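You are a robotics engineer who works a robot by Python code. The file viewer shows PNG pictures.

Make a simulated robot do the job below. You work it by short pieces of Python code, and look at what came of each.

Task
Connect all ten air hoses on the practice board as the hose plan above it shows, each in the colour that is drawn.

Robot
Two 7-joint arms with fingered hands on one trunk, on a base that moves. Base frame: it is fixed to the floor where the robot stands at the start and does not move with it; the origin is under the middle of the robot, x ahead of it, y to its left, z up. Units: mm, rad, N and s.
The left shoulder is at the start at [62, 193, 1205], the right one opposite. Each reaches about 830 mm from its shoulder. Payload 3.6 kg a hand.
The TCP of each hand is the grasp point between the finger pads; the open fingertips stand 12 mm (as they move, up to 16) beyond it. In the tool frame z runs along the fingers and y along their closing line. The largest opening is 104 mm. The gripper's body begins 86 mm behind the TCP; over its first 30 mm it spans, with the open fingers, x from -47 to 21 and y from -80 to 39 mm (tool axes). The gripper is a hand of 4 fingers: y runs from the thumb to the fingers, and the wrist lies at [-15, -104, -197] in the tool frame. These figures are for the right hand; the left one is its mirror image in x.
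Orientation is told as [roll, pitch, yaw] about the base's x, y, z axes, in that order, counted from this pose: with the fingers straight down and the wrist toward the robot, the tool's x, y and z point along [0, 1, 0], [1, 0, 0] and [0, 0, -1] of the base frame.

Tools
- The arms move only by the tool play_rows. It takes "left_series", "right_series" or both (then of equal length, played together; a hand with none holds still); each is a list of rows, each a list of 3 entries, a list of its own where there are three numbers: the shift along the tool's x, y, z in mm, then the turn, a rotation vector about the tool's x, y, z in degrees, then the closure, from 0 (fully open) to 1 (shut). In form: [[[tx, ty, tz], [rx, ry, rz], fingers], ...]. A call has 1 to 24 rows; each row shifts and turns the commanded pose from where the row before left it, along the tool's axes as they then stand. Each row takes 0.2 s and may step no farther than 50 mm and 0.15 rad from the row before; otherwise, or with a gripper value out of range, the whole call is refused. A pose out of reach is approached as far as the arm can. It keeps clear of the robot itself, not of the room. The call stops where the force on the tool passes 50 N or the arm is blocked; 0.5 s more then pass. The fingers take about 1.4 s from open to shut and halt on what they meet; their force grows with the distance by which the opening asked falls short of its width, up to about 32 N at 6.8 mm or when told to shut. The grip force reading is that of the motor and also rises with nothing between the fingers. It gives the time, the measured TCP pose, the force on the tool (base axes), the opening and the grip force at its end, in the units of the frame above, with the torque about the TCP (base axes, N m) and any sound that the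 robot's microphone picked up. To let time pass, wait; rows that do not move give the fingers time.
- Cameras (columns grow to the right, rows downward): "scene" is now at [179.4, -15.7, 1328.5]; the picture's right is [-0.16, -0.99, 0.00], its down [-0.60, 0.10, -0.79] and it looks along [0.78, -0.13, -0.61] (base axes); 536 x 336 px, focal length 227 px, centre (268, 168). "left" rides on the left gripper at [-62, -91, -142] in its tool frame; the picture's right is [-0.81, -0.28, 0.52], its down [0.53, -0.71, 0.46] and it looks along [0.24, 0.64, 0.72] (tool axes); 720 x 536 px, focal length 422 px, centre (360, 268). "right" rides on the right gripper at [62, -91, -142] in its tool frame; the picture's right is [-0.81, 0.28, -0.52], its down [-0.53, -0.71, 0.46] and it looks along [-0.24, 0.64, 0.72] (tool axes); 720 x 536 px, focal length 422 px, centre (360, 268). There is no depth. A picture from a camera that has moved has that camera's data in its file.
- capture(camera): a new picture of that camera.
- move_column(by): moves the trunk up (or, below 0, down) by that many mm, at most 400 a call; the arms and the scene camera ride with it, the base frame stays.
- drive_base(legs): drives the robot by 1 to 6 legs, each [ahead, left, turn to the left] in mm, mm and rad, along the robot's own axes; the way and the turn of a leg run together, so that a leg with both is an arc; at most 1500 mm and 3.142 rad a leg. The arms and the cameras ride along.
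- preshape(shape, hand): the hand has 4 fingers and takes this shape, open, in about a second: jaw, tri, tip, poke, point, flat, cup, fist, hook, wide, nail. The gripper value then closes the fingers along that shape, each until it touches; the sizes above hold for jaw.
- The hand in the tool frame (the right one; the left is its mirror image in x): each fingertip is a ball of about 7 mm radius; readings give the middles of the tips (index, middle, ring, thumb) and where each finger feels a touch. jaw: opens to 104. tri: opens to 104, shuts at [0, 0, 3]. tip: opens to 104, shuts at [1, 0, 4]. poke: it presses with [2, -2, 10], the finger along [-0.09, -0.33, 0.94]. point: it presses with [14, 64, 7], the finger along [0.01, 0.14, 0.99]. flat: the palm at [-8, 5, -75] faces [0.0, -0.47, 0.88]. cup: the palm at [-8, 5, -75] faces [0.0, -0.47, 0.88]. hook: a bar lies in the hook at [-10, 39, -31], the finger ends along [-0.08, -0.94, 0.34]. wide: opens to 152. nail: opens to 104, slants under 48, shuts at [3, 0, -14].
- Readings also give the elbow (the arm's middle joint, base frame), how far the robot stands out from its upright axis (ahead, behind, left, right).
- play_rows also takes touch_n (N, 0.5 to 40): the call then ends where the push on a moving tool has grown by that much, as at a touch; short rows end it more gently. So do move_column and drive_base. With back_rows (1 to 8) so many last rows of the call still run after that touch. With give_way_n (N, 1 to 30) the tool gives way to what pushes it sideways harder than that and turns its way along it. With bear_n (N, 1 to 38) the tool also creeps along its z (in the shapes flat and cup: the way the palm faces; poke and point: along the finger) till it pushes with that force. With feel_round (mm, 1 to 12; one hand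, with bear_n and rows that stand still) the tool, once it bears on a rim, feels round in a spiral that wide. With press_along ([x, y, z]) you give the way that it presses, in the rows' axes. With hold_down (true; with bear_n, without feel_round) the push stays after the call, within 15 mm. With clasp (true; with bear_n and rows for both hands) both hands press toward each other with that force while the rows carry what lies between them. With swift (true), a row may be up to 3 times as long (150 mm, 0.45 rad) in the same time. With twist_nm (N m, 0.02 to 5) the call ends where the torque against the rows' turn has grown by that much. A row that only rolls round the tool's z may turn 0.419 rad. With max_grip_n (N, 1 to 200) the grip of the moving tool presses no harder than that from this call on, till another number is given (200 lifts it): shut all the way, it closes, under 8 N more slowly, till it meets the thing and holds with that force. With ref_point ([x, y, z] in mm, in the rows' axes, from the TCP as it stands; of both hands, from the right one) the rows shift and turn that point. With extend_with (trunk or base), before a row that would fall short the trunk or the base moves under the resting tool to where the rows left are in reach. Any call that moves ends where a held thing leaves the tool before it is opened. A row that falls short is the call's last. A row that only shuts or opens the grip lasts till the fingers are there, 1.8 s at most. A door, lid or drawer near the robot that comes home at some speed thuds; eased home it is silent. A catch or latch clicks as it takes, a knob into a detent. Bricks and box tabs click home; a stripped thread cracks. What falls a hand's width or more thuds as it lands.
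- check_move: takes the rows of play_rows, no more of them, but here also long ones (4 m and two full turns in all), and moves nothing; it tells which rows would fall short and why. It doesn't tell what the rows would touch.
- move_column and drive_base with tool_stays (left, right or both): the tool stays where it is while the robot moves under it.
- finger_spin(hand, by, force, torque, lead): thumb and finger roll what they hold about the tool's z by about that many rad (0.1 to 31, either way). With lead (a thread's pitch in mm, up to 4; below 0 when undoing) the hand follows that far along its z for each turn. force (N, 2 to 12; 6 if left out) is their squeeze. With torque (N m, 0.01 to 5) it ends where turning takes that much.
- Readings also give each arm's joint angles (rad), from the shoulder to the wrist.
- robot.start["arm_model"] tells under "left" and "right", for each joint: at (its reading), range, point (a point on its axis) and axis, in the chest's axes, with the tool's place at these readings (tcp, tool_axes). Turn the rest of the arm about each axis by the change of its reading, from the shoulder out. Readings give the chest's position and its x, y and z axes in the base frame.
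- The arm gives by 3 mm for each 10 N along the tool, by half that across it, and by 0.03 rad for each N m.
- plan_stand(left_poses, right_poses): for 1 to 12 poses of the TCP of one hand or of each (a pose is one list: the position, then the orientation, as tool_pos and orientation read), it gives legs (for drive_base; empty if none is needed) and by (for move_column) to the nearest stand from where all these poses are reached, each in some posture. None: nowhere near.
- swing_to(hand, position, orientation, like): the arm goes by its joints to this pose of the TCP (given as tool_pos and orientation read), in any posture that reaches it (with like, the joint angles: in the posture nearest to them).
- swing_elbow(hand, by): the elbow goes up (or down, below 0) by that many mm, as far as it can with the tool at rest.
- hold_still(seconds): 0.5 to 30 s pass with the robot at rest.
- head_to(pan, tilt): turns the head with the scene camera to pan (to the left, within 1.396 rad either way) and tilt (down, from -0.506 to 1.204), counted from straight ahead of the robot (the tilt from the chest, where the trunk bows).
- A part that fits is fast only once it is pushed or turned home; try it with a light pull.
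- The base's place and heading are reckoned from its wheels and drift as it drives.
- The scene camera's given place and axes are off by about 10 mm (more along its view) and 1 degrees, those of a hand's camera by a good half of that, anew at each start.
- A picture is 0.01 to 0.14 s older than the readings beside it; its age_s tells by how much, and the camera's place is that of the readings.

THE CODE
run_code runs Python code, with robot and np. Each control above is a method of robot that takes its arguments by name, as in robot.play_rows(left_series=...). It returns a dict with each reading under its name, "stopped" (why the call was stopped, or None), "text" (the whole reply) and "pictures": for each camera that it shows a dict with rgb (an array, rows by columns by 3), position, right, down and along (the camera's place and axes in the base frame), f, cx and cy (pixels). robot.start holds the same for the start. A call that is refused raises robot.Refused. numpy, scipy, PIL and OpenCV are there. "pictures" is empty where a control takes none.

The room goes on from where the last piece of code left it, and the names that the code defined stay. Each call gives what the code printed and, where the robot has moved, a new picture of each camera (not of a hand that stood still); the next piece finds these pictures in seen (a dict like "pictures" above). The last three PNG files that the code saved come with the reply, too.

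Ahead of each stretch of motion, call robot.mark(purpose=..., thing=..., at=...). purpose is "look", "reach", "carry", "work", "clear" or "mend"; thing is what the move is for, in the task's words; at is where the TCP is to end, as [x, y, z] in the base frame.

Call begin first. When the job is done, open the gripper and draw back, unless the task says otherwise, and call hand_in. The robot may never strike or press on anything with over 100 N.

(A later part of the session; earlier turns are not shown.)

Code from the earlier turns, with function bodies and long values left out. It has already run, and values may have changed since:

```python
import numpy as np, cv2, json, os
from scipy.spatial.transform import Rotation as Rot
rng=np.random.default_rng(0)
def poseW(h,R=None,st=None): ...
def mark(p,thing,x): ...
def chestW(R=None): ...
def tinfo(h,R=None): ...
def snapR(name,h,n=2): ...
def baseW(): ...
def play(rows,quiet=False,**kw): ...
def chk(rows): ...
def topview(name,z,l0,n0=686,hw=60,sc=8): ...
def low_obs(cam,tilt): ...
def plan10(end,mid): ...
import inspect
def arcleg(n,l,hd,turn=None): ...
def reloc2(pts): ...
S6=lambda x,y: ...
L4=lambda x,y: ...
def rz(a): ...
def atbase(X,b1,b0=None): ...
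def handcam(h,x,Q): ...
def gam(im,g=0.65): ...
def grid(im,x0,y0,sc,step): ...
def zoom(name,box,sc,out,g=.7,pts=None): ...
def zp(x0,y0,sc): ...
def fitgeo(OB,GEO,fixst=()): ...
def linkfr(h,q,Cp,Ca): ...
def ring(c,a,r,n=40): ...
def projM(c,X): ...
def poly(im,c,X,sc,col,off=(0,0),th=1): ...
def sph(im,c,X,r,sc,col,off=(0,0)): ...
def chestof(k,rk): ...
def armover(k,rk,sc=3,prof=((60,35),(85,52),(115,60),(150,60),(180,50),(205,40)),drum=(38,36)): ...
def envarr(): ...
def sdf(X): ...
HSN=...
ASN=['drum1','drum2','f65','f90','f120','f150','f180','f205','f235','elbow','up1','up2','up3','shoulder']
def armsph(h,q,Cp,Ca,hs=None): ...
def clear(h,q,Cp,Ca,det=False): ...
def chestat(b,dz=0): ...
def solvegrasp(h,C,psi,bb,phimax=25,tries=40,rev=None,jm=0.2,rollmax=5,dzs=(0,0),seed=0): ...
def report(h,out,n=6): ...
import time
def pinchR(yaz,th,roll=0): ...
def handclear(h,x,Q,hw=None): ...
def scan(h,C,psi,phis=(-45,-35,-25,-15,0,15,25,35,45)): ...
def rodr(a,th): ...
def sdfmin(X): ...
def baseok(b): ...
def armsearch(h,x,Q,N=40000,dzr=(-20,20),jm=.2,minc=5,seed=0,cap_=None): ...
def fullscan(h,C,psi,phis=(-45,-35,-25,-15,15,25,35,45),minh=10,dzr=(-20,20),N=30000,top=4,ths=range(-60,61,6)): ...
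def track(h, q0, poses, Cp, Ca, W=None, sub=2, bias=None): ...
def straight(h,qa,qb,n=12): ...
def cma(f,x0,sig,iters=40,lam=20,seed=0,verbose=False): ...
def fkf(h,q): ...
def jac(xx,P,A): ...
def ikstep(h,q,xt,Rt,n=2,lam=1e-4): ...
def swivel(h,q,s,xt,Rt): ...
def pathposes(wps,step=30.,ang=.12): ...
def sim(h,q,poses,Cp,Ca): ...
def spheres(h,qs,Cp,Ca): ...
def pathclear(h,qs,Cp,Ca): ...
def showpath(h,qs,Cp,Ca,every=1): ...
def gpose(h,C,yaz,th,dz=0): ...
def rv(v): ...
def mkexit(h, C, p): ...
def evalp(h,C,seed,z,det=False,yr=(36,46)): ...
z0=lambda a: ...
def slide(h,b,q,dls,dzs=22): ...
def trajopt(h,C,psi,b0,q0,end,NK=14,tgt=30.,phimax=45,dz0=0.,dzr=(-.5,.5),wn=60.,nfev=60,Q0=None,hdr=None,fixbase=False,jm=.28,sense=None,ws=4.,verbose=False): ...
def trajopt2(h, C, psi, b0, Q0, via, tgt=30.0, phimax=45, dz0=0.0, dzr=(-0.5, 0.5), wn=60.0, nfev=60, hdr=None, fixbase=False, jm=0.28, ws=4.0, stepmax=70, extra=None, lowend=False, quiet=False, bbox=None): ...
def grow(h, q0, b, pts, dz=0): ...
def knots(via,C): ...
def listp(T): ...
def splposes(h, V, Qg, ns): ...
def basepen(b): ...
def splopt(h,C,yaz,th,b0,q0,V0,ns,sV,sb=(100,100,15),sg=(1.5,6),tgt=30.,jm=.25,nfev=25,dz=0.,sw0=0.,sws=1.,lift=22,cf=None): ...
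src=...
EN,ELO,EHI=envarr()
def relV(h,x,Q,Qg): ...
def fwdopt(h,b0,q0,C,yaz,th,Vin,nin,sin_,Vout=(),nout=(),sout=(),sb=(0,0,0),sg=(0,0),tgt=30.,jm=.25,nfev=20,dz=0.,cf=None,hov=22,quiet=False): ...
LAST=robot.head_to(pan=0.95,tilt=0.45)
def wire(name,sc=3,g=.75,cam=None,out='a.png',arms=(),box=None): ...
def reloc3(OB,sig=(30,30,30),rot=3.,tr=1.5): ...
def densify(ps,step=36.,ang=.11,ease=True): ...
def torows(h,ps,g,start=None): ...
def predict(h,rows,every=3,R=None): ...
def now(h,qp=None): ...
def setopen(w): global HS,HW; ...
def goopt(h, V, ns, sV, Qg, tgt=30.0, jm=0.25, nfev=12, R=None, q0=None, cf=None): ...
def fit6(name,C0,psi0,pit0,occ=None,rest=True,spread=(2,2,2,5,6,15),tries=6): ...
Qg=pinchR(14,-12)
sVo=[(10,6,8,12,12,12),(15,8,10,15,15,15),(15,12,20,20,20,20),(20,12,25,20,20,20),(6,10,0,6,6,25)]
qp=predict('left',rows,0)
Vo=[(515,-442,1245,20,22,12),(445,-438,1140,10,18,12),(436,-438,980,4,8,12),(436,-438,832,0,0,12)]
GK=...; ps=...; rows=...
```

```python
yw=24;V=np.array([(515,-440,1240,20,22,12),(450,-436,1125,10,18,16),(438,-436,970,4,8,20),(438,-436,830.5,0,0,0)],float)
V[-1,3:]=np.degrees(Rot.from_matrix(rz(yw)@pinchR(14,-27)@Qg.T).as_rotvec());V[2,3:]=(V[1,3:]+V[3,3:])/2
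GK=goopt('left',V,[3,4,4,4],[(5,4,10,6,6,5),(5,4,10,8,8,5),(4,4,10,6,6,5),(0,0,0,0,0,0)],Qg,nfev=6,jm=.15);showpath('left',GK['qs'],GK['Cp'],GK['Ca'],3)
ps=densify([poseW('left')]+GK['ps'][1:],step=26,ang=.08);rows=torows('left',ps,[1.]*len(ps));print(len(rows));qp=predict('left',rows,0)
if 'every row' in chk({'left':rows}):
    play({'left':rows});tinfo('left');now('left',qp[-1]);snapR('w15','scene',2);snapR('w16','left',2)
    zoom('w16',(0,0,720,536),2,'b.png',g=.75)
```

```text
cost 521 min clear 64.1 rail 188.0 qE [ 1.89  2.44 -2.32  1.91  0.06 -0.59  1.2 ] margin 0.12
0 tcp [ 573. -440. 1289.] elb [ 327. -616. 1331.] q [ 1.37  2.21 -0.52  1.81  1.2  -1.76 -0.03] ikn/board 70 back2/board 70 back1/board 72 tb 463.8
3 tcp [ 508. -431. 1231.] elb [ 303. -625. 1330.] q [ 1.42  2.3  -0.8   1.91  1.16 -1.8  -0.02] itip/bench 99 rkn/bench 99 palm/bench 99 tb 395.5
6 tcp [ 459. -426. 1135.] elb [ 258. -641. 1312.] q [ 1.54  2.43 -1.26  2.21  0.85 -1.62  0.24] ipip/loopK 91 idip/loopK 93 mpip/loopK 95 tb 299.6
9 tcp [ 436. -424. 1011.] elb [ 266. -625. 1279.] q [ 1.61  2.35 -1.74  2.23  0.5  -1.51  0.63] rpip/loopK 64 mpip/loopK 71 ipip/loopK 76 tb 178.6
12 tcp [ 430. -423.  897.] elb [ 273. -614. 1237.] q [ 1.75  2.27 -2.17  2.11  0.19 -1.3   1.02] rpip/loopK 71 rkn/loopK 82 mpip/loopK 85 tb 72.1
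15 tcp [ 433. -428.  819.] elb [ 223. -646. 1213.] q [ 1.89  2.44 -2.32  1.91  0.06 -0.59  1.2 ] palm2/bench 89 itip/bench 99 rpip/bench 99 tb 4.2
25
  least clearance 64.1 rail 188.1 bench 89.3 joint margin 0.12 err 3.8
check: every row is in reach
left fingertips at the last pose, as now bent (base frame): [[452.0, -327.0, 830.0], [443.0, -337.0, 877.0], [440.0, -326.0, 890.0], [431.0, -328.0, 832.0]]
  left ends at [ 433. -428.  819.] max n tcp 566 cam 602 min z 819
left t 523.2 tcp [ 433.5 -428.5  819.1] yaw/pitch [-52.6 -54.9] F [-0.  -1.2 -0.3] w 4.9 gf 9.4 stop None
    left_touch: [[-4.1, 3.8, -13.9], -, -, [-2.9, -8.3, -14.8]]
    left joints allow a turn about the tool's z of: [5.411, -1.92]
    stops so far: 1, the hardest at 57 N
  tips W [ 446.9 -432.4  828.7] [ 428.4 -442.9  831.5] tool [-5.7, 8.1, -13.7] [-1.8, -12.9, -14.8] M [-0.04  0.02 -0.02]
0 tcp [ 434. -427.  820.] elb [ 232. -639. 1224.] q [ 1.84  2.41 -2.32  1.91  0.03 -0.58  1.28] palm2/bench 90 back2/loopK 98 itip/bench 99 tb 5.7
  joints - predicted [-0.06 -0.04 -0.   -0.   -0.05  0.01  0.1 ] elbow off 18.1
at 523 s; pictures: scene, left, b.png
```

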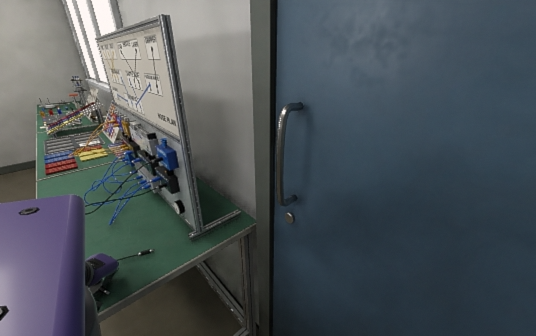

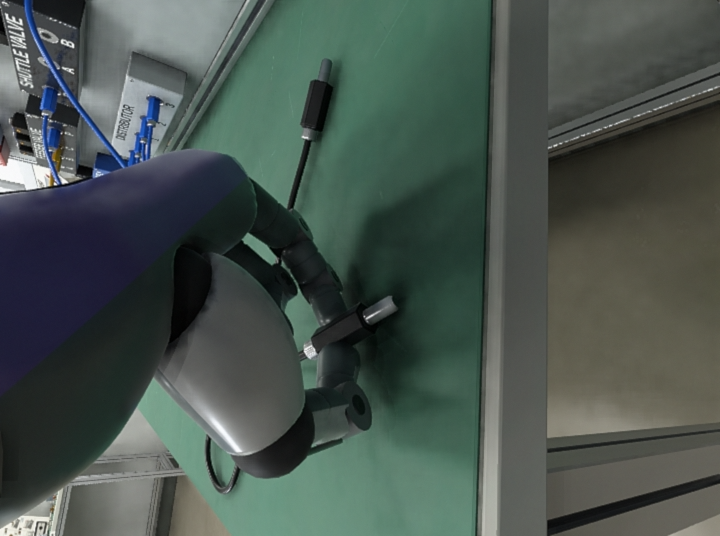

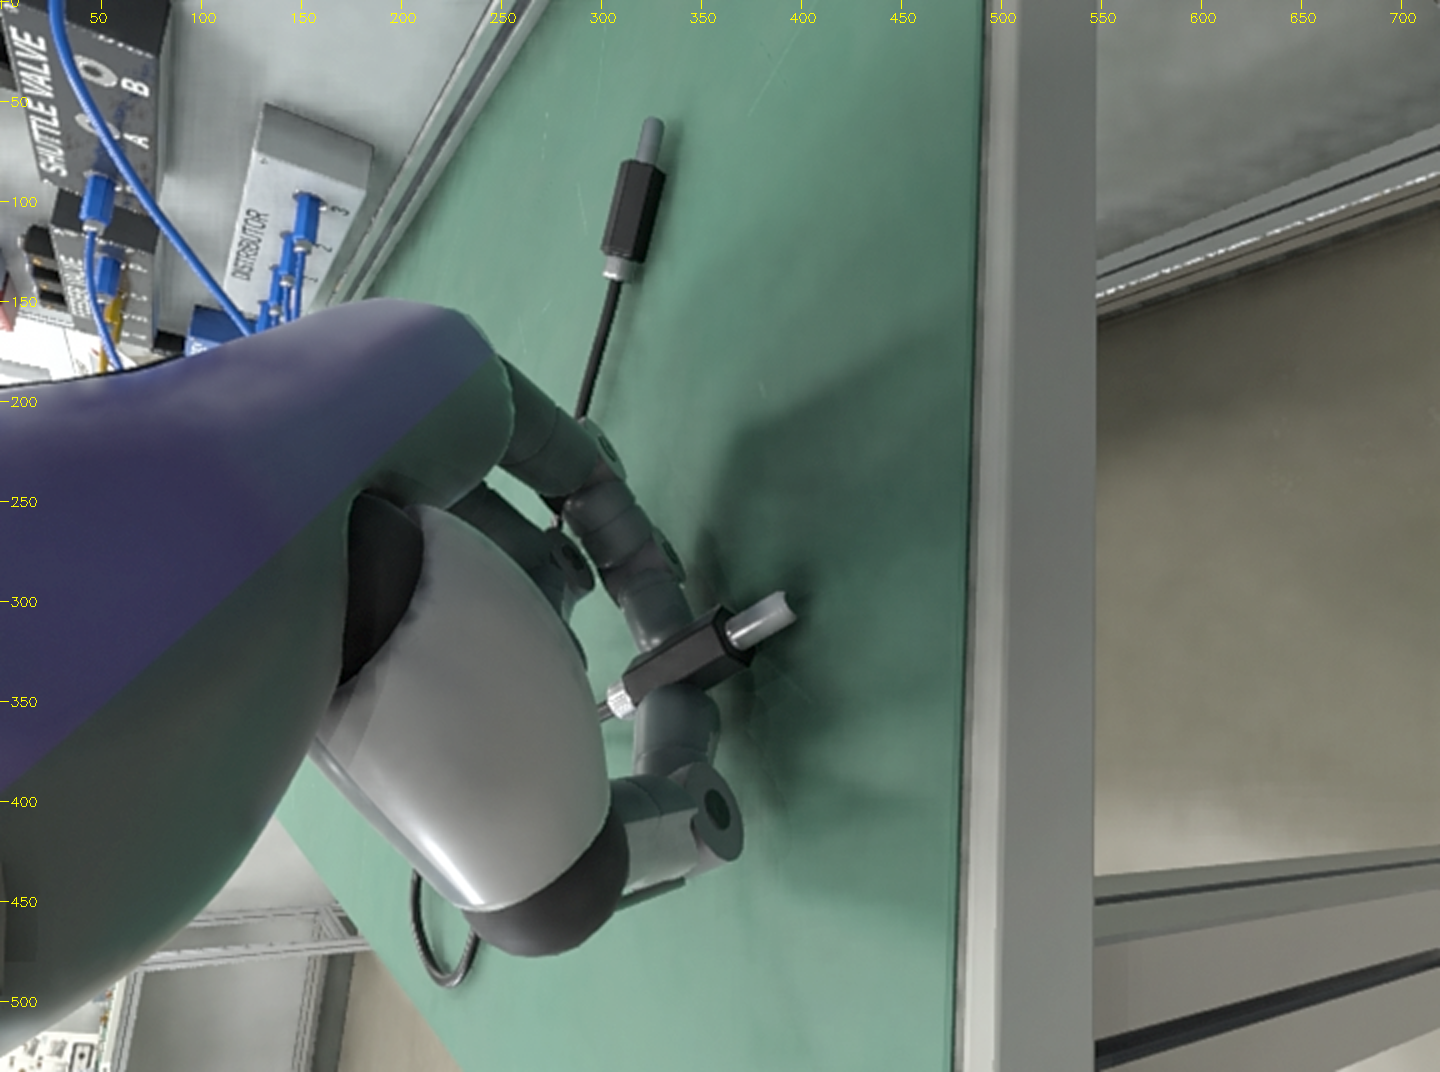

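```python
setopen(36);CY=(802,-181);xY,QY=gpose('left',CY,40,-46)
for yaz in(30,35,40,45): print(yaz,[(th,round(handclear('left',*gpose('left',CY,yaz,th))[0])) for th in(-30,-36,-42,-48,-54)])
o=[a for a in armsearch('left',xY,QY,N=700000,dzr=(-8,8),minc=13) if -76<a[0][2]<-14 and a[1][2]<0];sd=[]
for a in o:
    if not any(np.abs(a[1][3:]-s[1][3:]).max()<.7 for s in sd): sd.append(a)
for a in sd[:14]: print(a[0].round(0),a[1].round(2),round(a[3]),round(a[4],2),'elbow',linkfr('left',a[1],*chestat(a[0]))[2][3].round(0))
```

```text
30 [(-30, -26), (-36, -18), (-42, -10), (-48, -2), (-54, 4)]
35 [(-30, -16), (-36, -6), (-42, 3), (-48, 12), (-54, 18)]
40 [(-30, -5), (-36, 6), (-42, 16), (-48, 21), (-54, 18)]
45 [(-30, 6), (-36, 18), (-42, 24), (-48, 24), (-54, 18)]
[ 417. -763.  -30.] [-0.83  2.1  -0.69  1.69 -2.54  0.66 -0.66] 15 0.32 elbow [ 830. -459. 1227.]
at 523 s; pictures: none, as the robot has not moved
```

```python
viaY=[(8,(800,-462,866),(.3,.5,.3))]
xY,QY=gpose('left',CY,42,-47);TYs=[];t0=time.time()
for b,q in [((386,-885,-46),[0.4,1.35,-2.3,0.7,2.03,-0.29,1.12]),((395,-850,-55),[-0.3,1.3,-1.6,0.85,1.0,-0.2,2.2]),((400,-815,-38),[-0.6,1.8,-0.9,1.35,0.67,-0.5,2.3]),((370,-870,-48),[0.,1.45,-1.6,0.8,0.7,-0.35,2.2]),((340,-800,-45),[-0.3,1.6,-1.2,1.1,0.9,-0.45,1.9])]:
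    b=np.array(b,float);Cp,Ca=chestat(b);q,e=ikstep('left',np.array(q,float),Ca.T@(xY-Cp),Ca.T@QY,10)
    w=[(xY,QY),(xY+[0,0,24],QY),(xY+[5,-140,40],pinchR(38,-34)),gpose('left',(800,-462),18,-22,37)];ps=pathposes(w,step=8);qs,_=sim('left',q,ps,Cp,Ca);Q0=qs[np.r_[0,np.linspace(3,len(qs)-1,8).round().astype(int)]]
    T=trajopt2('left',CY,-93,b,Q0,viaY,phimax=45,nfev=60,stepmax=55,quiet=True)
    T=trajopt2('left',CY,-93,T['b'],T['qs']+rng.normal(size=T['qs'].shape)*.004,viaY,phimax=45,nfev=60,stepmax=55);TYs.append(T);print('   ',round(time.time()-t0))
```

```text
cost 210 min clear 16.6 rail 19.9 base [ 372. -852.  -50.] dz 0 yaz 42 tilt 49 q0 [ 0.44  1.45 -2.32  0.98  1.04 -0.18  2.12] qE [ 0.68  2.13 -1.99  2.12 -0.33 -0.65  2.72] miss [ 3.2 -1.3  0.8]
    7
cost 18783 min clear 6.0 rail -2.3 base [ 334. -789.  -54.] dz 0 yaz 46 tilt 36 q0 [-0.25  1.59 -1.56  1.08  0.42  0.05  2.81] qE [ 0.08  1.88 -1.78  2.26 -0.7  -1.74  2.84] miss [13.3 -8.  12. ]
    11
cost 117 min clear 20.6 rail 20.6 base [ 331. -752.  -46.] dz 0 yaz 44 tilt 51 q0 [-0.93  1.86 -0.67  1.35  1.18 -0.49  1.94] qE [ 0.08  2.19 -1.17  2.11  0.35 -0.3   2.27] miss [ 1.8 -0.6  1. ]
    27
cost 151 min clear 19.3 rail 23.0 base [ 362. -839.  -52.] dz 0 yaz 43 tilt 53 q0 [ 0.43  1.44 -2.29  0.97  1.28 -0.25  1.87] qE [ 0.48  2.1  -1.86  2.11 -0.39 -0.63  2.72] miss [ 2.2 -0.7  0.5]
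    41
cost 167 min clear 18.8 rail 21.6 base [ 341. -779.  -50.] dz 0 yaz 45 tilt 53 q0 [-0.57  1.65 -0.96  1.22  1.19 -0.51  1.77] qE [ 0.26  2.16 -1.46  2.11  0.08 -0.33  2.46] miss [ 2.2 -1.4  2. ]
    53
at 523 s; pictures: none, as the robot has not moved
```

```python
for i in(3,2):
    T=TYs[i];showpath('left',T['qs'],T['Cp'],T['Ca']);listp(T)
```

```text
0 tcp [ 795. -171.  822.] elb [ 781. -567. 1143.] q [ 0.43  1.44 -2.29  0.97  1.28 -0.25  1.87] f120/board 19 cam/bench 21 tip_j/board 23 tb 1.6
1 tcp [ 801. -172.  845.] elb [ 783. -562. 1173.] q [ 0.26  1.53 -2.17  1.01  1.   -0.02  2.12] f120/board 19 elbow/frame 25 f235/frame 26 tb 23.0
2 tcp [ 802. -192.  842.] elb [ 785. -563. 1183.] q [ 0.13  1.57 -2.02  1.02  0.69  0.1   2.43] elbow/frame 23 f235/frame 23 f120/board 24 tb 18.0
3 tcp [ 816. -248.  852.] elb [ 787. -568. 1249.] q [ 0.44  1.79 -2.09  1.33  0.46 -0.06  2.73] elbow/frame 21 f120/board 21 f235/frame 23 tb 37.2
4 tcp [ 820. -305.  853.] elb [ 782. -575. 1287.] q [ 0.45  1.92 -1.95  1.59  0.43 -0.25  2.72] drum1/board 24 back1/wall 25 f150/frame 25 tb 39.5
5 tcp [ 806. -358.  858.] elb [ 779. -584. 1313.] q [ 0.43  2.01 -1.83  1.87  0.39 -0.53  2.7 ] tip_j/footR 24 f120/frame 25 drum1/board 25 tb 43.2
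6 tcp [ 819. -366.  863.] elb [ 778. -581. 1308.] q [ 0.45  2.   -1.84  1.96  0.14 -0.78  2.71] tip_j/footR 23 flange/board 28 ipip/wall 28 tb 42.6
7 tcp [ 819. -400.  862.] elb [ 776. -581. 1313.] q [ 0.46  2.01 -1.87  2.07 -0.12 -0.9   2.72] ttip/footR 23 tip_j/footR 23 itip/footR 25 tb 43.3
8 tcp [ 800. -453.  851.] elb [ 766. -585. 1337.] q [ 0.48  2.1  -1.86  2.11 -0.39 -0.63  2.72] itip/footR 24 idip/footR 27 tip_j/board 32 tb 30.9
0 pinch [ 803. -181.  829.] wrist [ 819. -350.  954.] z [-0.54  0.58 -0.6 ] y [ 0.74  0.68 -0.01]
1 pinch [ 808. -182.  853.] wrist [ 819. -330. 1002.] z [-0.52  0.5  -0.69] y [ 0.75  0.65 -0.09]
2 pinch [ 810. -200.  851.] wrist [ 825. -331. 1015.] z [-0.54  0.4  -0.74] y [ 0.73  0.67 -0.17]
3 pinch [ 823. -254.  864.] wrist [ 819. -372. 1038.] z [-0.4   0.27 -0.88] y [ 0.63  0.77 -0.05]
4 pinch [ 826. -310.  865.] wrist [ 809. -423. 1043.] z [-0.34  0.24 -0.91] y [ 0.64  0.77 -0.04]
5 pinch [ 811. -365.  870.] wrist [ 785. -485. 1041.] z [-0.31  0.31 -0.9 ] y [0.69 0.72 0.01]
6 pinch [ 823. -375.  873.] wrist [ 764. -504. 1030.] z [-0.2   0.47 -0.86] y [0.85 0.52 0.09]
7 pinch [ 820. -410.  873.] wrist [ 738. -519. 1033.] z [-0.12  0.5  -0.86] y [0.95 0.32 0.05]
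8 pinch [ 802. -461.  863.] wrist [ 742. -523. 1055.] z [-0.22  0.37 -0.9 ] y [ 0.97  0.11 -0.2 ]
0 tcp [ 794. -171.  822.] elb [ 784. -506. 1197.] q [-0.93  1.86 -0.67  1.35  1.18 -0.49  1.94] f120/board 20 elbow/board 23 tip_j/board 24 tb 1.6
1 tcp [ 798. -168.  845.] elb [ 789. -516. 1217.] q [-0.79  1.92 -0.92  1.39  1.13 -0.29  2.05] elbow/frame 20 f120/board 22 tip_j/board 27 tb 24.1
2 tcp [ 815. -226.  835.] elb [ 786. -517. 1252.] q [-0.51  1.97 -1.15  1.47  1.18 -0.01  2.23] f120/board 22 elbow/frame 23 back1/wall 25 tb 18.0
3 tcp [ 815. -276.  860.] elb [ 784. -537. 1299.] q [-0.28  2.1  -1.19  1.71  1.08 -0.26  2.3 ] f120/board 23 elbow/frame 24 back1/wall 26 tb 44.8
4 tcp [ 809. -330.  850.] elb [ 779. -541. 1315.] q [-0.2   2.14 -1.14  1.84  0.94 -0.32  2.3 ] f120/board 27 f120/frame 27 back1/wall 28 tb 30.5
5 tcp [ 812. -366.  852.] elb [ 769. -531. 1328.] q [-0.07  2.14 -1.12  2.    0.72 -0.57  2.41] tip_j/footR 22 ttip/footR 25 drum1/board 28 tb 34.9
6 tcp [ 816. -374.  855.] elb [ 766. -528. 1330.] q [-0.03  2.14 -1.11  2.04  0.67 -0.66  2.47] tip_j/footR 23 ttip/footR 23 f120/board 28 tb 40.8
7 tcp [ 817. -404.  855.] elb [ 757. -524. 1343.] q [ 0.05  2.17 -1.15  2.09  0.63 -0.58  2.5 ] itip/footR 20 ttip/footR 22 idip/footR 27 tb 39.3
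8 tcp [ 799. -456.  846.] elb [ 752. -524. 1352.] q [ 0.08  2.19 -1.17  2.11  0.35 -0.3   2.27] itip/footR 21 idip/footR 21 mpip/footR 22 tb 18.3
0 pinch [ 803. -181.  829.] wrist [ 820. -347.  959.] z [-0.54  0.56 -0.63] y [ 0.72  0.69 -0.01]
1 pinch [ 806. -178.  853.] wrist [ 819. -331.  997.] z [-0.52  0.5  -0.69] y [ 0.72  0.69 -0.05]
2 pinch [ 822. -230.  847.] wrist [ 822. -333. 1031.] z [-0.41  0.17 -0.9 ] y [ 0.6   0.79 -0.12]
3 pinch [ 822. -281.  872.] wrist [ 822. -396. 1049.] z [-0.4   0.23 -0.89] y [ 0.6   0.8  -0.07]
4 pinch [ 816. -335.  862.] wrist [ 814. -436. 1047.] z [-0.43  0.22 -0.87] y [ 0.69  0.71 -0.17]
5 pinch [ 818. -373.  864.] wrist [ 796. -480. 1044.] z [-0.36  0.3  -0.88] y [ 0.77  0.63 -0.11]
6 pinch [ 821. -381.  867.] wrist [ 789. -491. 1044.] z [-0.31  0.32 -0.9 ] y [ 0.78  0.62 -0.05]
7 pinch [ 822. -410.  868.] wrist [ 787. -498. 1056.] z [-0.3   0.21 -0.93] y [ 0.78  0.61 -0.12]
8 pinch [ 805. -462.  859.] wrist [ 786. -500. 1065.] z [-0.42  0.22 -0.88] y [ 0.91  0.15 -0.39]
at 523 s; pictures: none, as the robot has not moved
```

```python
src=inspect.getsource(splopt) if False else src
src2=src.replace("basepen(T['b'])*.5,y]","basepen(T['b'])*.5,15*np.maximum(0,qs[:,5]+.22),y]").replace("def splopt(","def splopt6(")
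exec(src2)
SY=[];t0=time.time()
for i in(3,2,4):
    T=TYs[i];Qg=pinchR(43,-50);V=[relV('left',*linkfr('left',T['qs'][k],T['Cp'],T['Ca'])[:2],Qg) for k in(3,5,8)];V[2][:3]=[805,-470,872]
    SY.append(splopt6('left',CY,43,-50,T['b'],T['qs'][0],V,[3,4,4],[(12,20,12,12,12,12),(12,20,10,12,12,12),(10,4,8,15,15,15)],sb=(50,50,8),sg=(1.,4),nfev=30,lift=20));print(round(time.time()-t0))
T=min(SY,key=lambda t:t['cost']);print(T['V'].round(0));showpath('left',T['qs'],T['Cp'],T['Ca'])
```

```text
cost 34 min clear 23.3 rail 21.1 base [ 361. -837.  -50.] yaz,th 47 -54 q0 [ 0.31  1.48 -1.99  0.93  1.52 -0.41  1.51] qE [ 0.6   2.2  -1.74  2.    0.7  -0.19  1.8 ] margin 0.36
6
cost 146 min clear 22.4 rail 18.6 base [ 323. -755.  -43.] yaz,th 46 -54 q0 [-1.07  1.93 -0.53  1.28  1.4  -0.54  1.76] qE [ 0.05  2.27 -1.08  2.06  0.61 -0.18  2.2 ] margin 0.08
13
cost 218 min clear 18.0 rail 18.3 base [ 315. -744.  -52.] yaz,th 46 -51 q0 [-0.95  1.74 -0.65  1.25  1.33 -0.49  1.8 ] qE [ 0.15  2.23 -1.31  2.06  0.39 -0.15  2.39] margin 0.19
27
[[ 802. -181.  829.    0.    0.    0.]
 [ 802. -181.  849.    0.    0.    0.]
 [ 811. -236.  870.   -8.  -10.    6.]
 [ 812. -348.  878.  -25.   -9.   -2.]
 [ 811. -468.  880.  -43.   -1.  -20.]]
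0 tcp [ 793. -171.  822.] elb [ 772. -550. 1151.] q [ 0.31  1.48 -1.99  0.93  1.52 -0.41  1.51] cam/bench 17 f120/board 23 tip_j/board 26 tb 1.1
1 tcp [ 793. -171.  842.] elb [ 777. -550. 1172.] q [ 0.33  1.55 -1.99  1.01  1.45 -0.4   1.54] f120/board 24 tip_j/board 26 drum2/wall 28 tb 21.1
2 tcp [ 795. -181.  852.] elb [ 780. -551. 1192.] q [ 0.35  1.61 -1.98  1.09  1.41 -0.4   1.61] f120/board 26 drum2/wall 28 elbow/frame 28 tb 30.6
3 tcp [ 800. -203.  857.] elb [ 781. -554. 1221.] q [ 0.38  1.71 -1.94  1.21  1.34 -0.39  1.71] elbow/frame 26 f235/frame 26 f120/board 27 tb 37.4
4 tcp [ 802. -228.  861.] elb [ 781. -556. 1246.] q [ 0.4   1.79 -1.91  1.32  1.3  -0.37  1.77] f235/frame 27 elbow/frame 27 f120/board 27 tb 43.1
5 tcp [ 803. -253.  863.] elb [ 779. -559. 1267.] q [ 0.41  1.86 -1.88  1.43  1.24 -0.36  1.79] f120/board 27 back1/wall 28 f235/frame 28 tb 45.9
6 tcp [ 803. -282.  865.] elb [ 774. -562. 1288.] q [ 0.43  1.93 -1.85  1.54  1.13 -0.34  1.84] f120/board 27 f150/frame 28 f120/frame 28 tb 46.3
7 tcp [ 804. -312.  867.] elb [ 768. -563. 1308.] q [ 0.47  2.   -1.83  1.64  1.02 -0.33  1.89] f120/board 26 f120/frame 26 f150/frame 29 tb 46.1
8 tcp [ 804. -342.  867.] elb [ 759. -563. 1324.] q [ 0.51  2.05 -1.82  1.73  0.92 -0.31  1.91] f120/board 27 f120/frame 27 back1/wall 29 tb 45.3
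9 tcp [ 805. -372.  868.] elb [ 751. -563. 1337.] q [ 0.55  2.1  -1.81  1.81  0.85 -0.3   1.91] cam/frame 27 f120/board 28 back1/wall 29 tb 44.1
10 tcp [ 805. -402.  868.] elb [ 743. -563. 1348.] q [ 0.58  2.14 -1.79  1.88  0.8  -0.27  1.88] itip/footR 26 tip_j/board 28 idip/footR 28 tb 42.8
11 tcp [ 805. -432.  868.] elb [ 738. -564. 1356.] q [ 0.59  2.18 -1.77  1.95  0.75 -0.24  1.85] itip/footR 21 idip/footR 21 back1/wall 29 tb 41.3
12 tcp [ 805. -463.  868.] elb [ 734. -565. 1363.] q [ 0.6   2.2  -1.74  2.    0.7  -0.19  1.8 ] drum2/frame 28 back1/wall 29 idip/footR 31 tb 39.8
at 523 s; pictures: none, as the robot has not moved
```

```python
T=SY[0];Qg=pinchR(40,-49);V=[relV('left',*T['ps'][k],Qg) for k in(4,8,12)]
SY1=splopt6('left',CY,40,-49,T['b'],T['qs'][0],V,[3,4,4],[(12,20,12,12,12,12),(12,20,10,12,12,12),(10,4,8,15,15,15)],sb=(30,30,5),sg=(0,0),nfev=30,lift=20)
T=SY1;print(T['V'].round(0));showpath('left',T['qs'],T['Cp'],T['Ca'])
qM=T['qs'][-1];bY=T['b'];b0=baseW()
# frozen-arm base paths
def legposes(b0,b1,n=10):
    th=np.radians(b1[2]-b0[2]);d=np.array(b1[:2])-b0[:2];out=[]
    for t in np.linspace(0,1,n+1):
        if abs(th)<1e-4: p=d*t
        else: a=(t-1)*th/2;p=np.array([[np.cos(a),-np.sin(a)],[np.sin(a),np.cos(a)]])@d*np.sin(t*th/2)/np.sin(th/2)
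        out.append(np.r_[b0[:2]+p,b0[2]+np.degrees(th)*t])
    return out
def driveclear(bs,qs,dz=0,n=8):
    nm=HSN+ASN
    for b0,b1 in zip(bs[:-1],bs[1:]):
        s=''
        for b in legposes(np.array(b0,float),np.array(b1,float),n):
            best=(999,)
            for h,q in qs.items():
                D,tb=pathclear(h,[np.array(q)],*chestat(b,dz));i,j=np.unravel_index(D[0].argmin(),D[0].shape)
                if D.min()<best[0]: best=(D.min(),h[0],nm[i],EN[j])
            s+='%d %s:%s/%s%s | '%(best+('' if basepen(b).max()<1 else ' BASE%d'%basepen(b).max(),))
        print(np.round(b1),s)
qR=LAST['right_joint angles']
driveclear([b0,bY],dict(left=qM,right=qR));print()
driveclear([b0,bY+[-40,-110,0],bY],dict(left=qM,right=qR));print()
driveclear([b0,bY+[-70,-70,0],bY+[-15,-50,0],bY],dict(left=qM,right=qR))
x,Q,P,A=linkfr('left',qM,*chestW());print('mouth posture at this stand',x.round(0),P[5].round(0),P[3].round(0))
```

```text
cost 491 min clear 13.1 rail 21.1 base [ 365. -833.  -52.] yaz,th 40 -49 q0 [ 0.49  1.47 -2.37  1.07  0.68 -0.23  2.49] qE [ 0.66  2.22 -1.83  2.    0.67 -0.17  1.85] margin 0.19
[[ 802. -181.  829.    0.    0.    0.]
 [ 802. -181.  849.    0.    0.    0.]
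 [ 820. -239.  876.   -5.  -10.   11.]
 [ 812. -344.  877.  -18.   -4.    4.]
 [ 810. -468.  881.  -39.    4.  -13.]]
0 tcp [ 795. -171.  821.] elb [ 787. -562. 1152.] q [ 0.49  1.47 -2.37  1.07  0.68 -0.23  2.49] f120/board 13 f90/board 18 drum1/board 19 tb 1.4
1 tcp [ 795. -171.  841.] elb [ 789. -560. 1175.] q [ 0.51  1.55 -2.35  1.13  0.63 -0.25  2.47] f120/board 13 f90/board 18 elbow/frame 18 tb 21.4
2 tcp [ 799. -181.  854.] elb [ 790. -558. 1200.] q [ 0.57  1.63 -2.32  1.2   0.76 -0.28  2.32] f120/board 17 elbow/frame 18 f235/frame 22 tb 33.1
3 tcp [ 808. -206.  863.] elb [ 787. -557. 1232.] q [ 0.6   1.74 -2.21  1.29  0.95 -0.33  2.13] elbow/frame 21 f120/board 22 f235/frame 23 tb 41.6
4 tcp [ 812. -231.  866.] elb [ 783. -557. 1256.] q [ 0.62  1.83 -2.12  1.39  1.01 -0.38  2.07] back1/wall 24 elbow/frame 25 f120/board 25 tb 46.1
5 tcp [ 811. -255.  866.] elb [ 778. -557. 1274.] q [ 0.63  1.89 -2.07  1.48  0.95 -0.41  2.06] f120/board 24 back1/wall 25 f90/board 29 tb 48.4
6 tcp [ 809. -281.  866.] elb [ 772. -557. 1291.] q [ 0.64  1.95 -2.02  1.58  0.9  -0.43  2.05] f120/board 24 back1/wall 26 f90/board 28 tb 49.9
7 tcp [ 806. -309.  866.] elb [ 767. -558. 1307.] q [ 0.64  2.   -1.98  1.67  0.85 -0.42  2.03] f120/board 25 f120/frame 28 f90/board 28 tb 47.6
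8 tcp [ 805. -338.  866.] elb [ 761. -560. 1321.] q [ 0.64  2.05 -1.94  1.76  0.81 -0.41  2.  ] f120/frame 26 f120/board 28 back1/wall 29 tb 45.4
9 tcp [ 804. -367.  866.] elb [ 755. -562. 1334.] q [ 0.65  2.1  -1.91  1.83  0.78 -0.38  1.97] f120/frame 26 cam/frame 27 back1/wall 29 tb 43.6
10 tcp [ 804. -398.  867.] elb [ 749. -564. 1346.] q [ 0.65  2.15 -1.88  1.9   0.74 -0.33  1.93] itip/footR 27 tip_j/board 27 f120/frame 28 tb 42.2
11 tcp [ 804. -430.  868.] elb [ 742. -565. 1356.] q [ 0.66  2.19 -1.85  1.96  0.7  -0.26  1.89] itip/footR 21 idip/footR 21 ipip/footR 29 tb 41.3
12 tcp [ 804. -463.  869.] elb [ 738. -567. 1365.] q [ 0.66  2.22 -1.83  2.    0.67 -0.17  1.85] drum2/frame 28 back1/wall 30 idip/footR 31 tb 40.9
[ 365. -833.  -52.] 99 l:itip/bench | 86 l:back2/loopK | 72 l:back2/loopK | 63 l:back2/loopK | 44 l:back2/comp | -8 l:back1/board | -17 l:palm/board | 18 l:palm2/board | 28 l:drum2/frame BASE6 | 

[ 325. -943.  -52.] 99 l:itip/bench | 99 l:itip/bench | 99 l:itip/bench | 99 l:itip/bench | 63 l:ipip/footR | 41 l:back2/board | 40 l:rpip/board | 68 l:f120/handle | 25 l:f120/handle | 
[ 365. -833.  -52.] 25 l:f120/handle | 28 l:back1/frame | 23 l:back1/frame | 18 l:back1/frame | 13 l:back1/frame | 13 l:back1/frame | 20 l:back1/frame | 30 l:drum2/frame | 28 l:drum2/frame BASE6 | 

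[ 295. -903.  -52.] 99 l:itip/bench | 98 l:back2/loopK | 93 l:back2/loopK | 94 l:back2/loopK | 70 l:ipip/footR | 45 l:ipip/footR | 20 l:rpip/board | 33 l:rpip/board | 63 l:back1/frame | 
[ 350. -883.  -52.] 63 l:back1/frame | 56 l:back1/frame | 49 l:back1/frame | 42 l:back1/frame | 35 l:back1/frame | 28 l:back1/frame | 22 l:back1/frame | 15 l:back1/frame | 9 l:back1/frame | 
[ 365. -833.  -52.] 9 l:back1/frame | 10 l:back1/frame | 13 l:back1/frame | 17 l:back1/frame | 21 l:back1/frame | 27 l:back1/frame | 29 l:drum2/frame | 28 l:drum2/frame | 28 l:drum2/frame BASE6 | 
mouth posture at this stand [ 382. -498.  871.] [ 411. -533. 1091.] [ 409. -618. 1367.]
at 523 s; pictures: none, as the robot has not moved
```

```python
T=SY[0];Qg=pinchR(44,-52);V=[relV('left',*T['ps'][k],Qg) for k in(4,8,12)];V.append(V[-1]+[-45,-45,25,0,0,-12])
SY2=splopt6('left',CY,44,-52,T['b'],T['qs'][0],V,[3,4,4,2],[(12,20,12,12,12,12),(12,20,10,12,12,12),(10,6,8,15,15,15),(8,8,15,15,15,15)],sb=(30,30,5),sg=(0,0),nfev=30,lift=20)
T=SY2;print(T['V'].round(0));showpath('left',T['qs'],T['Cp'],T['Ca'])
qM=T['qs'][-1];bY=T['b'];b0=baseW()
for off in([-70,-70,0],[-80,-40,0],[-60,-100,0]): driveclear([b0,bY+off,bY],dict(left=qM,right=qR));print()
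x,Q,P,A=linkfr('left',qM,*chestW());print('entry posture at this stand',x.round(0),P[5].round(0),P[3].round(0))
```

```text
cost 84 min clear 19.3 rail 21.1 base [ 361. -837.  -52.] yaz,th 44 -52 q0 [ 0.44  1.46 -2.26  0.98  1.33 -0.27  1.81] qE [ 0.63  2.15 -1.79  2.03  0.96 -0.14  1.54] margin 0.3
[[ 802. -181.  829.    0.    0.    0.]
 [ 802. -181.  849.    0.    0.    0.]
 [ 811. -231.  883.   -4.   -8.    8.]
 [ 809. -328.  882.  -20.   -3.    1.]
 [ 810. -461.  879.  -41.   -1.  -11.]
 [ 775. -503.  856.  -48.    7.  -16.]]
0 tcp [ 794. -171.  822.] elb [ 779. -562. 1147.] q [ 0.44  1.46 -2.26  0.98  1.33 -0.27  1.81] f120/board 19 cam/bench 23 tip_j/board 23 tb 1.3
1 tcp [ 794. -171.  842.] elb [ 783. -560. 1169.] q [ 0.47  1.53 -2.25  1.05  1.23 -0.28  1.85] f120/board 20 tip_j/board 23 elbow/frame 25 tb 21.3
2 tcp [ 796. -180.  857.] elb [ 785. -559. 1194.] q [ 0.51  1.62 -2.22  1.13  1.22 -0.32  1.83] f120/board 23 elbow/frame 23 f235/frame 24 tb 36.0
3 tcp [ 800. -200.  869.] elb [ 783. -558. 1226.] q [ 0.56  1.72 -2.15  1.23  1.25 -0.38  1.79] elbow/frame 25 f235/frame 25 f120/board 26 tb 47.9
4 tcp [ 803. -223.  874.] elb [ 779. -558. 1250.] q [ 0.59  1.81 -2.09  1.33  1.23 -0.44  1.79] drum2/wall 27 back1/wall 27 f120/board 27 tb 53.6
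5 tcp [ 803. -244.  874.] elb [ 775. -558. 1266.] q [ 0.6   1.86 -2.04  1.41  1.18 -0.45  1.79] f120/board 27 back1/wall 27 drum2/wall 29 tb 55.8
6 tcp [ 802. -267.  873.] elb [ 771. -559. 1284.] q [ 0.61  1.92 -2.    1.5   1.14 -0.43  1.76] f120/board 26 back1/wall 28 f150/frame 30 tb 53.9
7 tcp [ 801. -293.  873.] elb [ 765. -560. 1300.] q [ 0.61  1.98 -1.96  1.58  1.12 -0.39  1.71] f120/board 26 f120/frame 28 back1/wall 28 tb 50.9
8 tcp [ 801. -321.  872.] elb [ 760. -562. 1316.] q [ 0.61  2.03 -1.93  1.66  1.09 -0.36  1.68] f120/frame 26 f120/board 26 back1/wall 28 tb 48.3
9 tcp [ 801. -354.  871.] elb [ 752. -563. 1331.] q [ 0.63  2.09 -1.9   1.75  1.06 -0.32  1.66] f120/frame 27 cam/frame 28 f120/board 28 tb 46.1
10 tcp [ 802. -391.  870.] elb [ 744. -564. 1344.] q [ 0.64  2.14 -1.87  1.83  1.03 -0.28  1.65] tip_j/board 27 f120/frame 29 back1/wall 29 tb 43.7
11 tcp [ 803. -427.  869.] elb [ 737. -565. 1354.] q [ 0.66  2.18 -1.84  1.91  1.   -0.23  1.63] idip/footR 21 itip/footR 21 ipip/footR 29 tb 41.3
12 tcp [ 803. -457.  867.] elb [ 734. -566. 1360.] q [ 0.66  2.2  -1.81  1.96  0.99 -0.19  1.6 ] idip/footR 23 itip/footR 26 drum2/frame 28 tb 38.8
13 tcp [ 791. -480.  859.] elb [ 737. -567. 1358.] q [ 0.65  2.19 -1.8   2.    0.98 -0.16  1.57] drum2/frame 29 back1/frame 34 f120/frame 34 tb 28.5
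14 tcp [ 768. -499.  844.] elb [ 745. -568. 1349.] q [ 0.63  2.15 -1.79  2.03  0.96 -0.14  1.54] back1/frame 29 rpip/footR 30 f120/frame 36 tb 10.4
[ 291. -907.  -52.] 99 l:itip/bench | 99 l:itip/bench | 99 l:itip/bench | 99 l:itip/bench | 97 l:ipip/footR | 69 l:rpip/footR | 59 l:rpip/footR | 71 l:rpip/board | 68 l:f120/handle | 
[ 361. -837.  -52.] 68 l:f120/handle | 66 l:f120/handle | 64 l:f120/handle | 64 l:f120/handle | 56 l:back1/frame | 48 l:back1/frame | 39 l:back1/frame | 33 l:back1/frame | 29 l:back1/frame BASE2 | 

[ 281. -877.  -52.] 99 l:itip/bench | 99 l:itip/bench | 99 l:itip/bench | 99 l:itip/bench | 95 l:ipip/footR | 66 l:rpip/footR | 43 l:rpip/footR | 46 l:back2/board | 63 l:rpip/board | 
[ 361. -837.  -52.] 63 l:rpip/board | 60 l:rpip/board | 57 l:rpip/footR | 52 l:rpip/footR | 47 l:rpip/footR | 43 l:rpip/footR | 38 l:rpip/footR | 34 l:rpip/footR | 29 l:back1/frame BASE2 | 

[ 301. -937.  -52.] 99 l:itip/bench | 99 l:itip/bench | 99 l:itip/bench | 99 l:itip/bench | 99 l:itip/bench | 76 l:rpip/footR | 79 l:back2/board | 84 l:f120/handle | 47 l:f120/handle | 
[ 361. -837.  -52.] 47 l:f120/handle | 45 l:f120/handle | 45 l:f120/handle | 47 l:f120/handle | 50 l:f120/handle | 44 l:back1/frame | 36 l:back1/frame | 31 l:back1/frame | 29 l:back1/frame BASE2 | 

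entry posture at this stand [ 389. -544.  847.] [ 422. -549. 1068.] [ 419. -609. 1351.]
at 523 s; pictures: none, as the robot has not moved
```

```python
import inspect, time
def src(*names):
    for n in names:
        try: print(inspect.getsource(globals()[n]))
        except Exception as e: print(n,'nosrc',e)
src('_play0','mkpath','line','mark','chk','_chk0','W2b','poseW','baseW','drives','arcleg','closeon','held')
```

```text
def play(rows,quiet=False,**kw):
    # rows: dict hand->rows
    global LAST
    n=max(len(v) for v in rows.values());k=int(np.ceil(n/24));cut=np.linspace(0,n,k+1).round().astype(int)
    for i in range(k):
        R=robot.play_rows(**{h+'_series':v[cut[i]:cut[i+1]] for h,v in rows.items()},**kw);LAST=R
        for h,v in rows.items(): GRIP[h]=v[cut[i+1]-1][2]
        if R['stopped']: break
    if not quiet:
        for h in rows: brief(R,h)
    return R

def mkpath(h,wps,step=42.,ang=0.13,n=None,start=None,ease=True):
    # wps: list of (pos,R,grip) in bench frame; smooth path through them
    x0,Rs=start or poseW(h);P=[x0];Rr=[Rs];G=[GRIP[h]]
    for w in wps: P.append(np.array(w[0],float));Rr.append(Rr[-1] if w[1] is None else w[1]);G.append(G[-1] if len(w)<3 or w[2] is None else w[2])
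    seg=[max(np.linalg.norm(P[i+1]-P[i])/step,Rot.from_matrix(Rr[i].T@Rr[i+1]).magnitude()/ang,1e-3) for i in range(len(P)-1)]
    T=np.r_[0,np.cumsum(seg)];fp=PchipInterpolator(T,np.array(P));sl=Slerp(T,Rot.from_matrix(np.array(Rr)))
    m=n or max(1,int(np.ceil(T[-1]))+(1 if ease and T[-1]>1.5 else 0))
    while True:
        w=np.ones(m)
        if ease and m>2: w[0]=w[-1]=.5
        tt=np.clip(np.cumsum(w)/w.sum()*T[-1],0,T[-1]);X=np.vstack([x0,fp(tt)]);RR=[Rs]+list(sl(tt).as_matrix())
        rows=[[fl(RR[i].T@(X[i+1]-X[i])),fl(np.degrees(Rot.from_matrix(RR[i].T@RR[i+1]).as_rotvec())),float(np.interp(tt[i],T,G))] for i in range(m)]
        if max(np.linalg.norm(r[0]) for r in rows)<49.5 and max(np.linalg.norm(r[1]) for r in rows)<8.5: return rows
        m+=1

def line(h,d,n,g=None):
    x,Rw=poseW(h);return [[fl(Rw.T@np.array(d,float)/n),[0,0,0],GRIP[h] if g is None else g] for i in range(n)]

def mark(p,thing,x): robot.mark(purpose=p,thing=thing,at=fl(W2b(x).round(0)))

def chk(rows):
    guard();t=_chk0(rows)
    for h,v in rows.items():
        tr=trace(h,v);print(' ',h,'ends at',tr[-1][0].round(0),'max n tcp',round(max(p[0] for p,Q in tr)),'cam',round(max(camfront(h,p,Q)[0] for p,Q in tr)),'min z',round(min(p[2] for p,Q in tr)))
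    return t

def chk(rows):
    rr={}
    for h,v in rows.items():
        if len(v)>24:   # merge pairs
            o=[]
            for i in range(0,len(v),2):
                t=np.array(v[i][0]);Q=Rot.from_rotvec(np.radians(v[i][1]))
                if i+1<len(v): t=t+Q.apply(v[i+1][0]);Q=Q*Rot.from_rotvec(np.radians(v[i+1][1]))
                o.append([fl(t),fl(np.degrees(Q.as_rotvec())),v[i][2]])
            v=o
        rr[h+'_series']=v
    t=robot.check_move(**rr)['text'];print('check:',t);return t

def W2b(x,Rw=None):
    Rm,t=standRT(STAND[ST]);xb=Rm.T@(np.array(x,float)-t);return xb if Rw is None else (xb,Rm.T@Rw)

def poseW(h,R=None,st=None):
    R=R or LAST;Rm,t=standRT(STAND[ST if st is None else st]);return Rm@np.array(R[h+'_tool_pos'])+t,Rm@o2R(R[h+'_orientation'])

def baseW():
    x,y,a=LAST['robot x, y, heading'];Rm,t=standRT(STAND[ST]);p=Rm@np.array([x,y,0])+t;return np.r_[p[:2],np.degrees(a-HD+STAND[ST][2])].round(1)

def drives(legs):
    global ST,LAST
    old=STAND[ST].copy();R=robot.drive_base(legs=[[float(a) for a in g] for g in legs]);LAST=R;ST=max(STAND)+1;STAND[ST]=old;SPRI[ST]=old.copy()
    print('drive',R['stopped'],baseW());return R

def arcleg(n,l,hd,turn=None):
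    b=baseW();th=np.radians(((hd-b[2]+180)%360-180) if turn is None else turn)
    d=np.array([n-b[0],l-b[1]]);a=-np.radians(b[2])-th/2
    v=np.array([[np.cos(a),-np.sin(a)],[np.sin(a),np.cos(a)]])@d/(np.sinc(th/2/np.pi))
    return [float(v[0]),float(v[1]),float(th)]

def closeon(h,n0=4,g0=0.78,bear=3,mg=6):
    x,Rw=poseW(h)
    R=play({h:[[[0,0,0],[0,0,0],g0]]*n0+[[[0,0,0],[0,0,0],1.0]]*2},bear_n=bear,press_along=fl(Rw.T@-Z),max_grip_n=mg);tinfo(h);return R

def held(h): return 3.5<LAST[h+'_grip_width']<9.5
at 523 s; pictures: none, as the robot has not moved
```

```python
snapR('c0s','scene');snapR('c0l','left');snapR('c0r','right')
wire('c0s',sc=3,out='a.png',arms=('left',));wire('c0l',sc=2,out='b.png');wire('c0r',sc=2,out='c.png')
print(LAST['text'])
```

```text
time_s: 523.2
left_tool_pos: [443.5, -318.1, 819.1]
left_orientation: [0.47, 0.003, 0.057]
left_contact_force: [-0.7, -1.0, -0.3]
left_moment: [-0.02, 0.04, -0.02]
left_grip_width: 4.9
left_gripper_force: 9.4
left_shape: nail
left_fingertips: [[-5.7, 8.1, -13.7], [9.0, -2.3, -58.6], [25.2, -3.4, -67.0], [-1.8, -12.9, -14.8]]
left_touch: [[-4.1, 3.8, -13.9], -, -, [-2.9, -8.3, -14.8]]
left_joint angles: [1.836, 2.407, -2.323, 1.911, 0.028, -0.583, 1.283]
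left_elbow: [158.8, -379.4, 1223.2]
right_tool_pos: [190.8, -1246.0, 1117.6]
right_orientation: [-0.003, -0.956, -0.13]
right_contact_force: [0.7, 0.0, -0.4]
right_moment: [0.01, 0.0, 0.01]
right_grip_width: 22.2
right_gripper_force: 0.1
right_shape: nail
right_fingertips: [[2.6, 19.5, -13.5], [-8.9, -3.5, -47.2], [-25.4, -7.1, -54.3], [1.7, -19.1, -16.3]]
right_joint angles: [1.822, 1.78, -1.679, 2.445, -1.372, -0.258, 2.754]
right_elbow: [-310.4, -1191.5, 1209.8]
left joints allow a turn about the tool's z of: [5.411, -1.92]
trunk travel left (down, up): [-438.0, 98.0]
robot x, y, heading: [4.0, -797.9, -0.718]
stands out: [456.0, 260.0, 682.0, 570.0]
chest position: [34.5, -824.2, 1216.1]
chest axes: [[0.6854, -0.5972, -0.4166], [0.6569, 0.754, 0.0], [0.3141, -0.2737, 0.9091]]
head pan, tilt: [0.948, 0.452]
stops so far: 1, the hardest at 57 N
at 523 s; pictures: a.png, b.png, c.png
```

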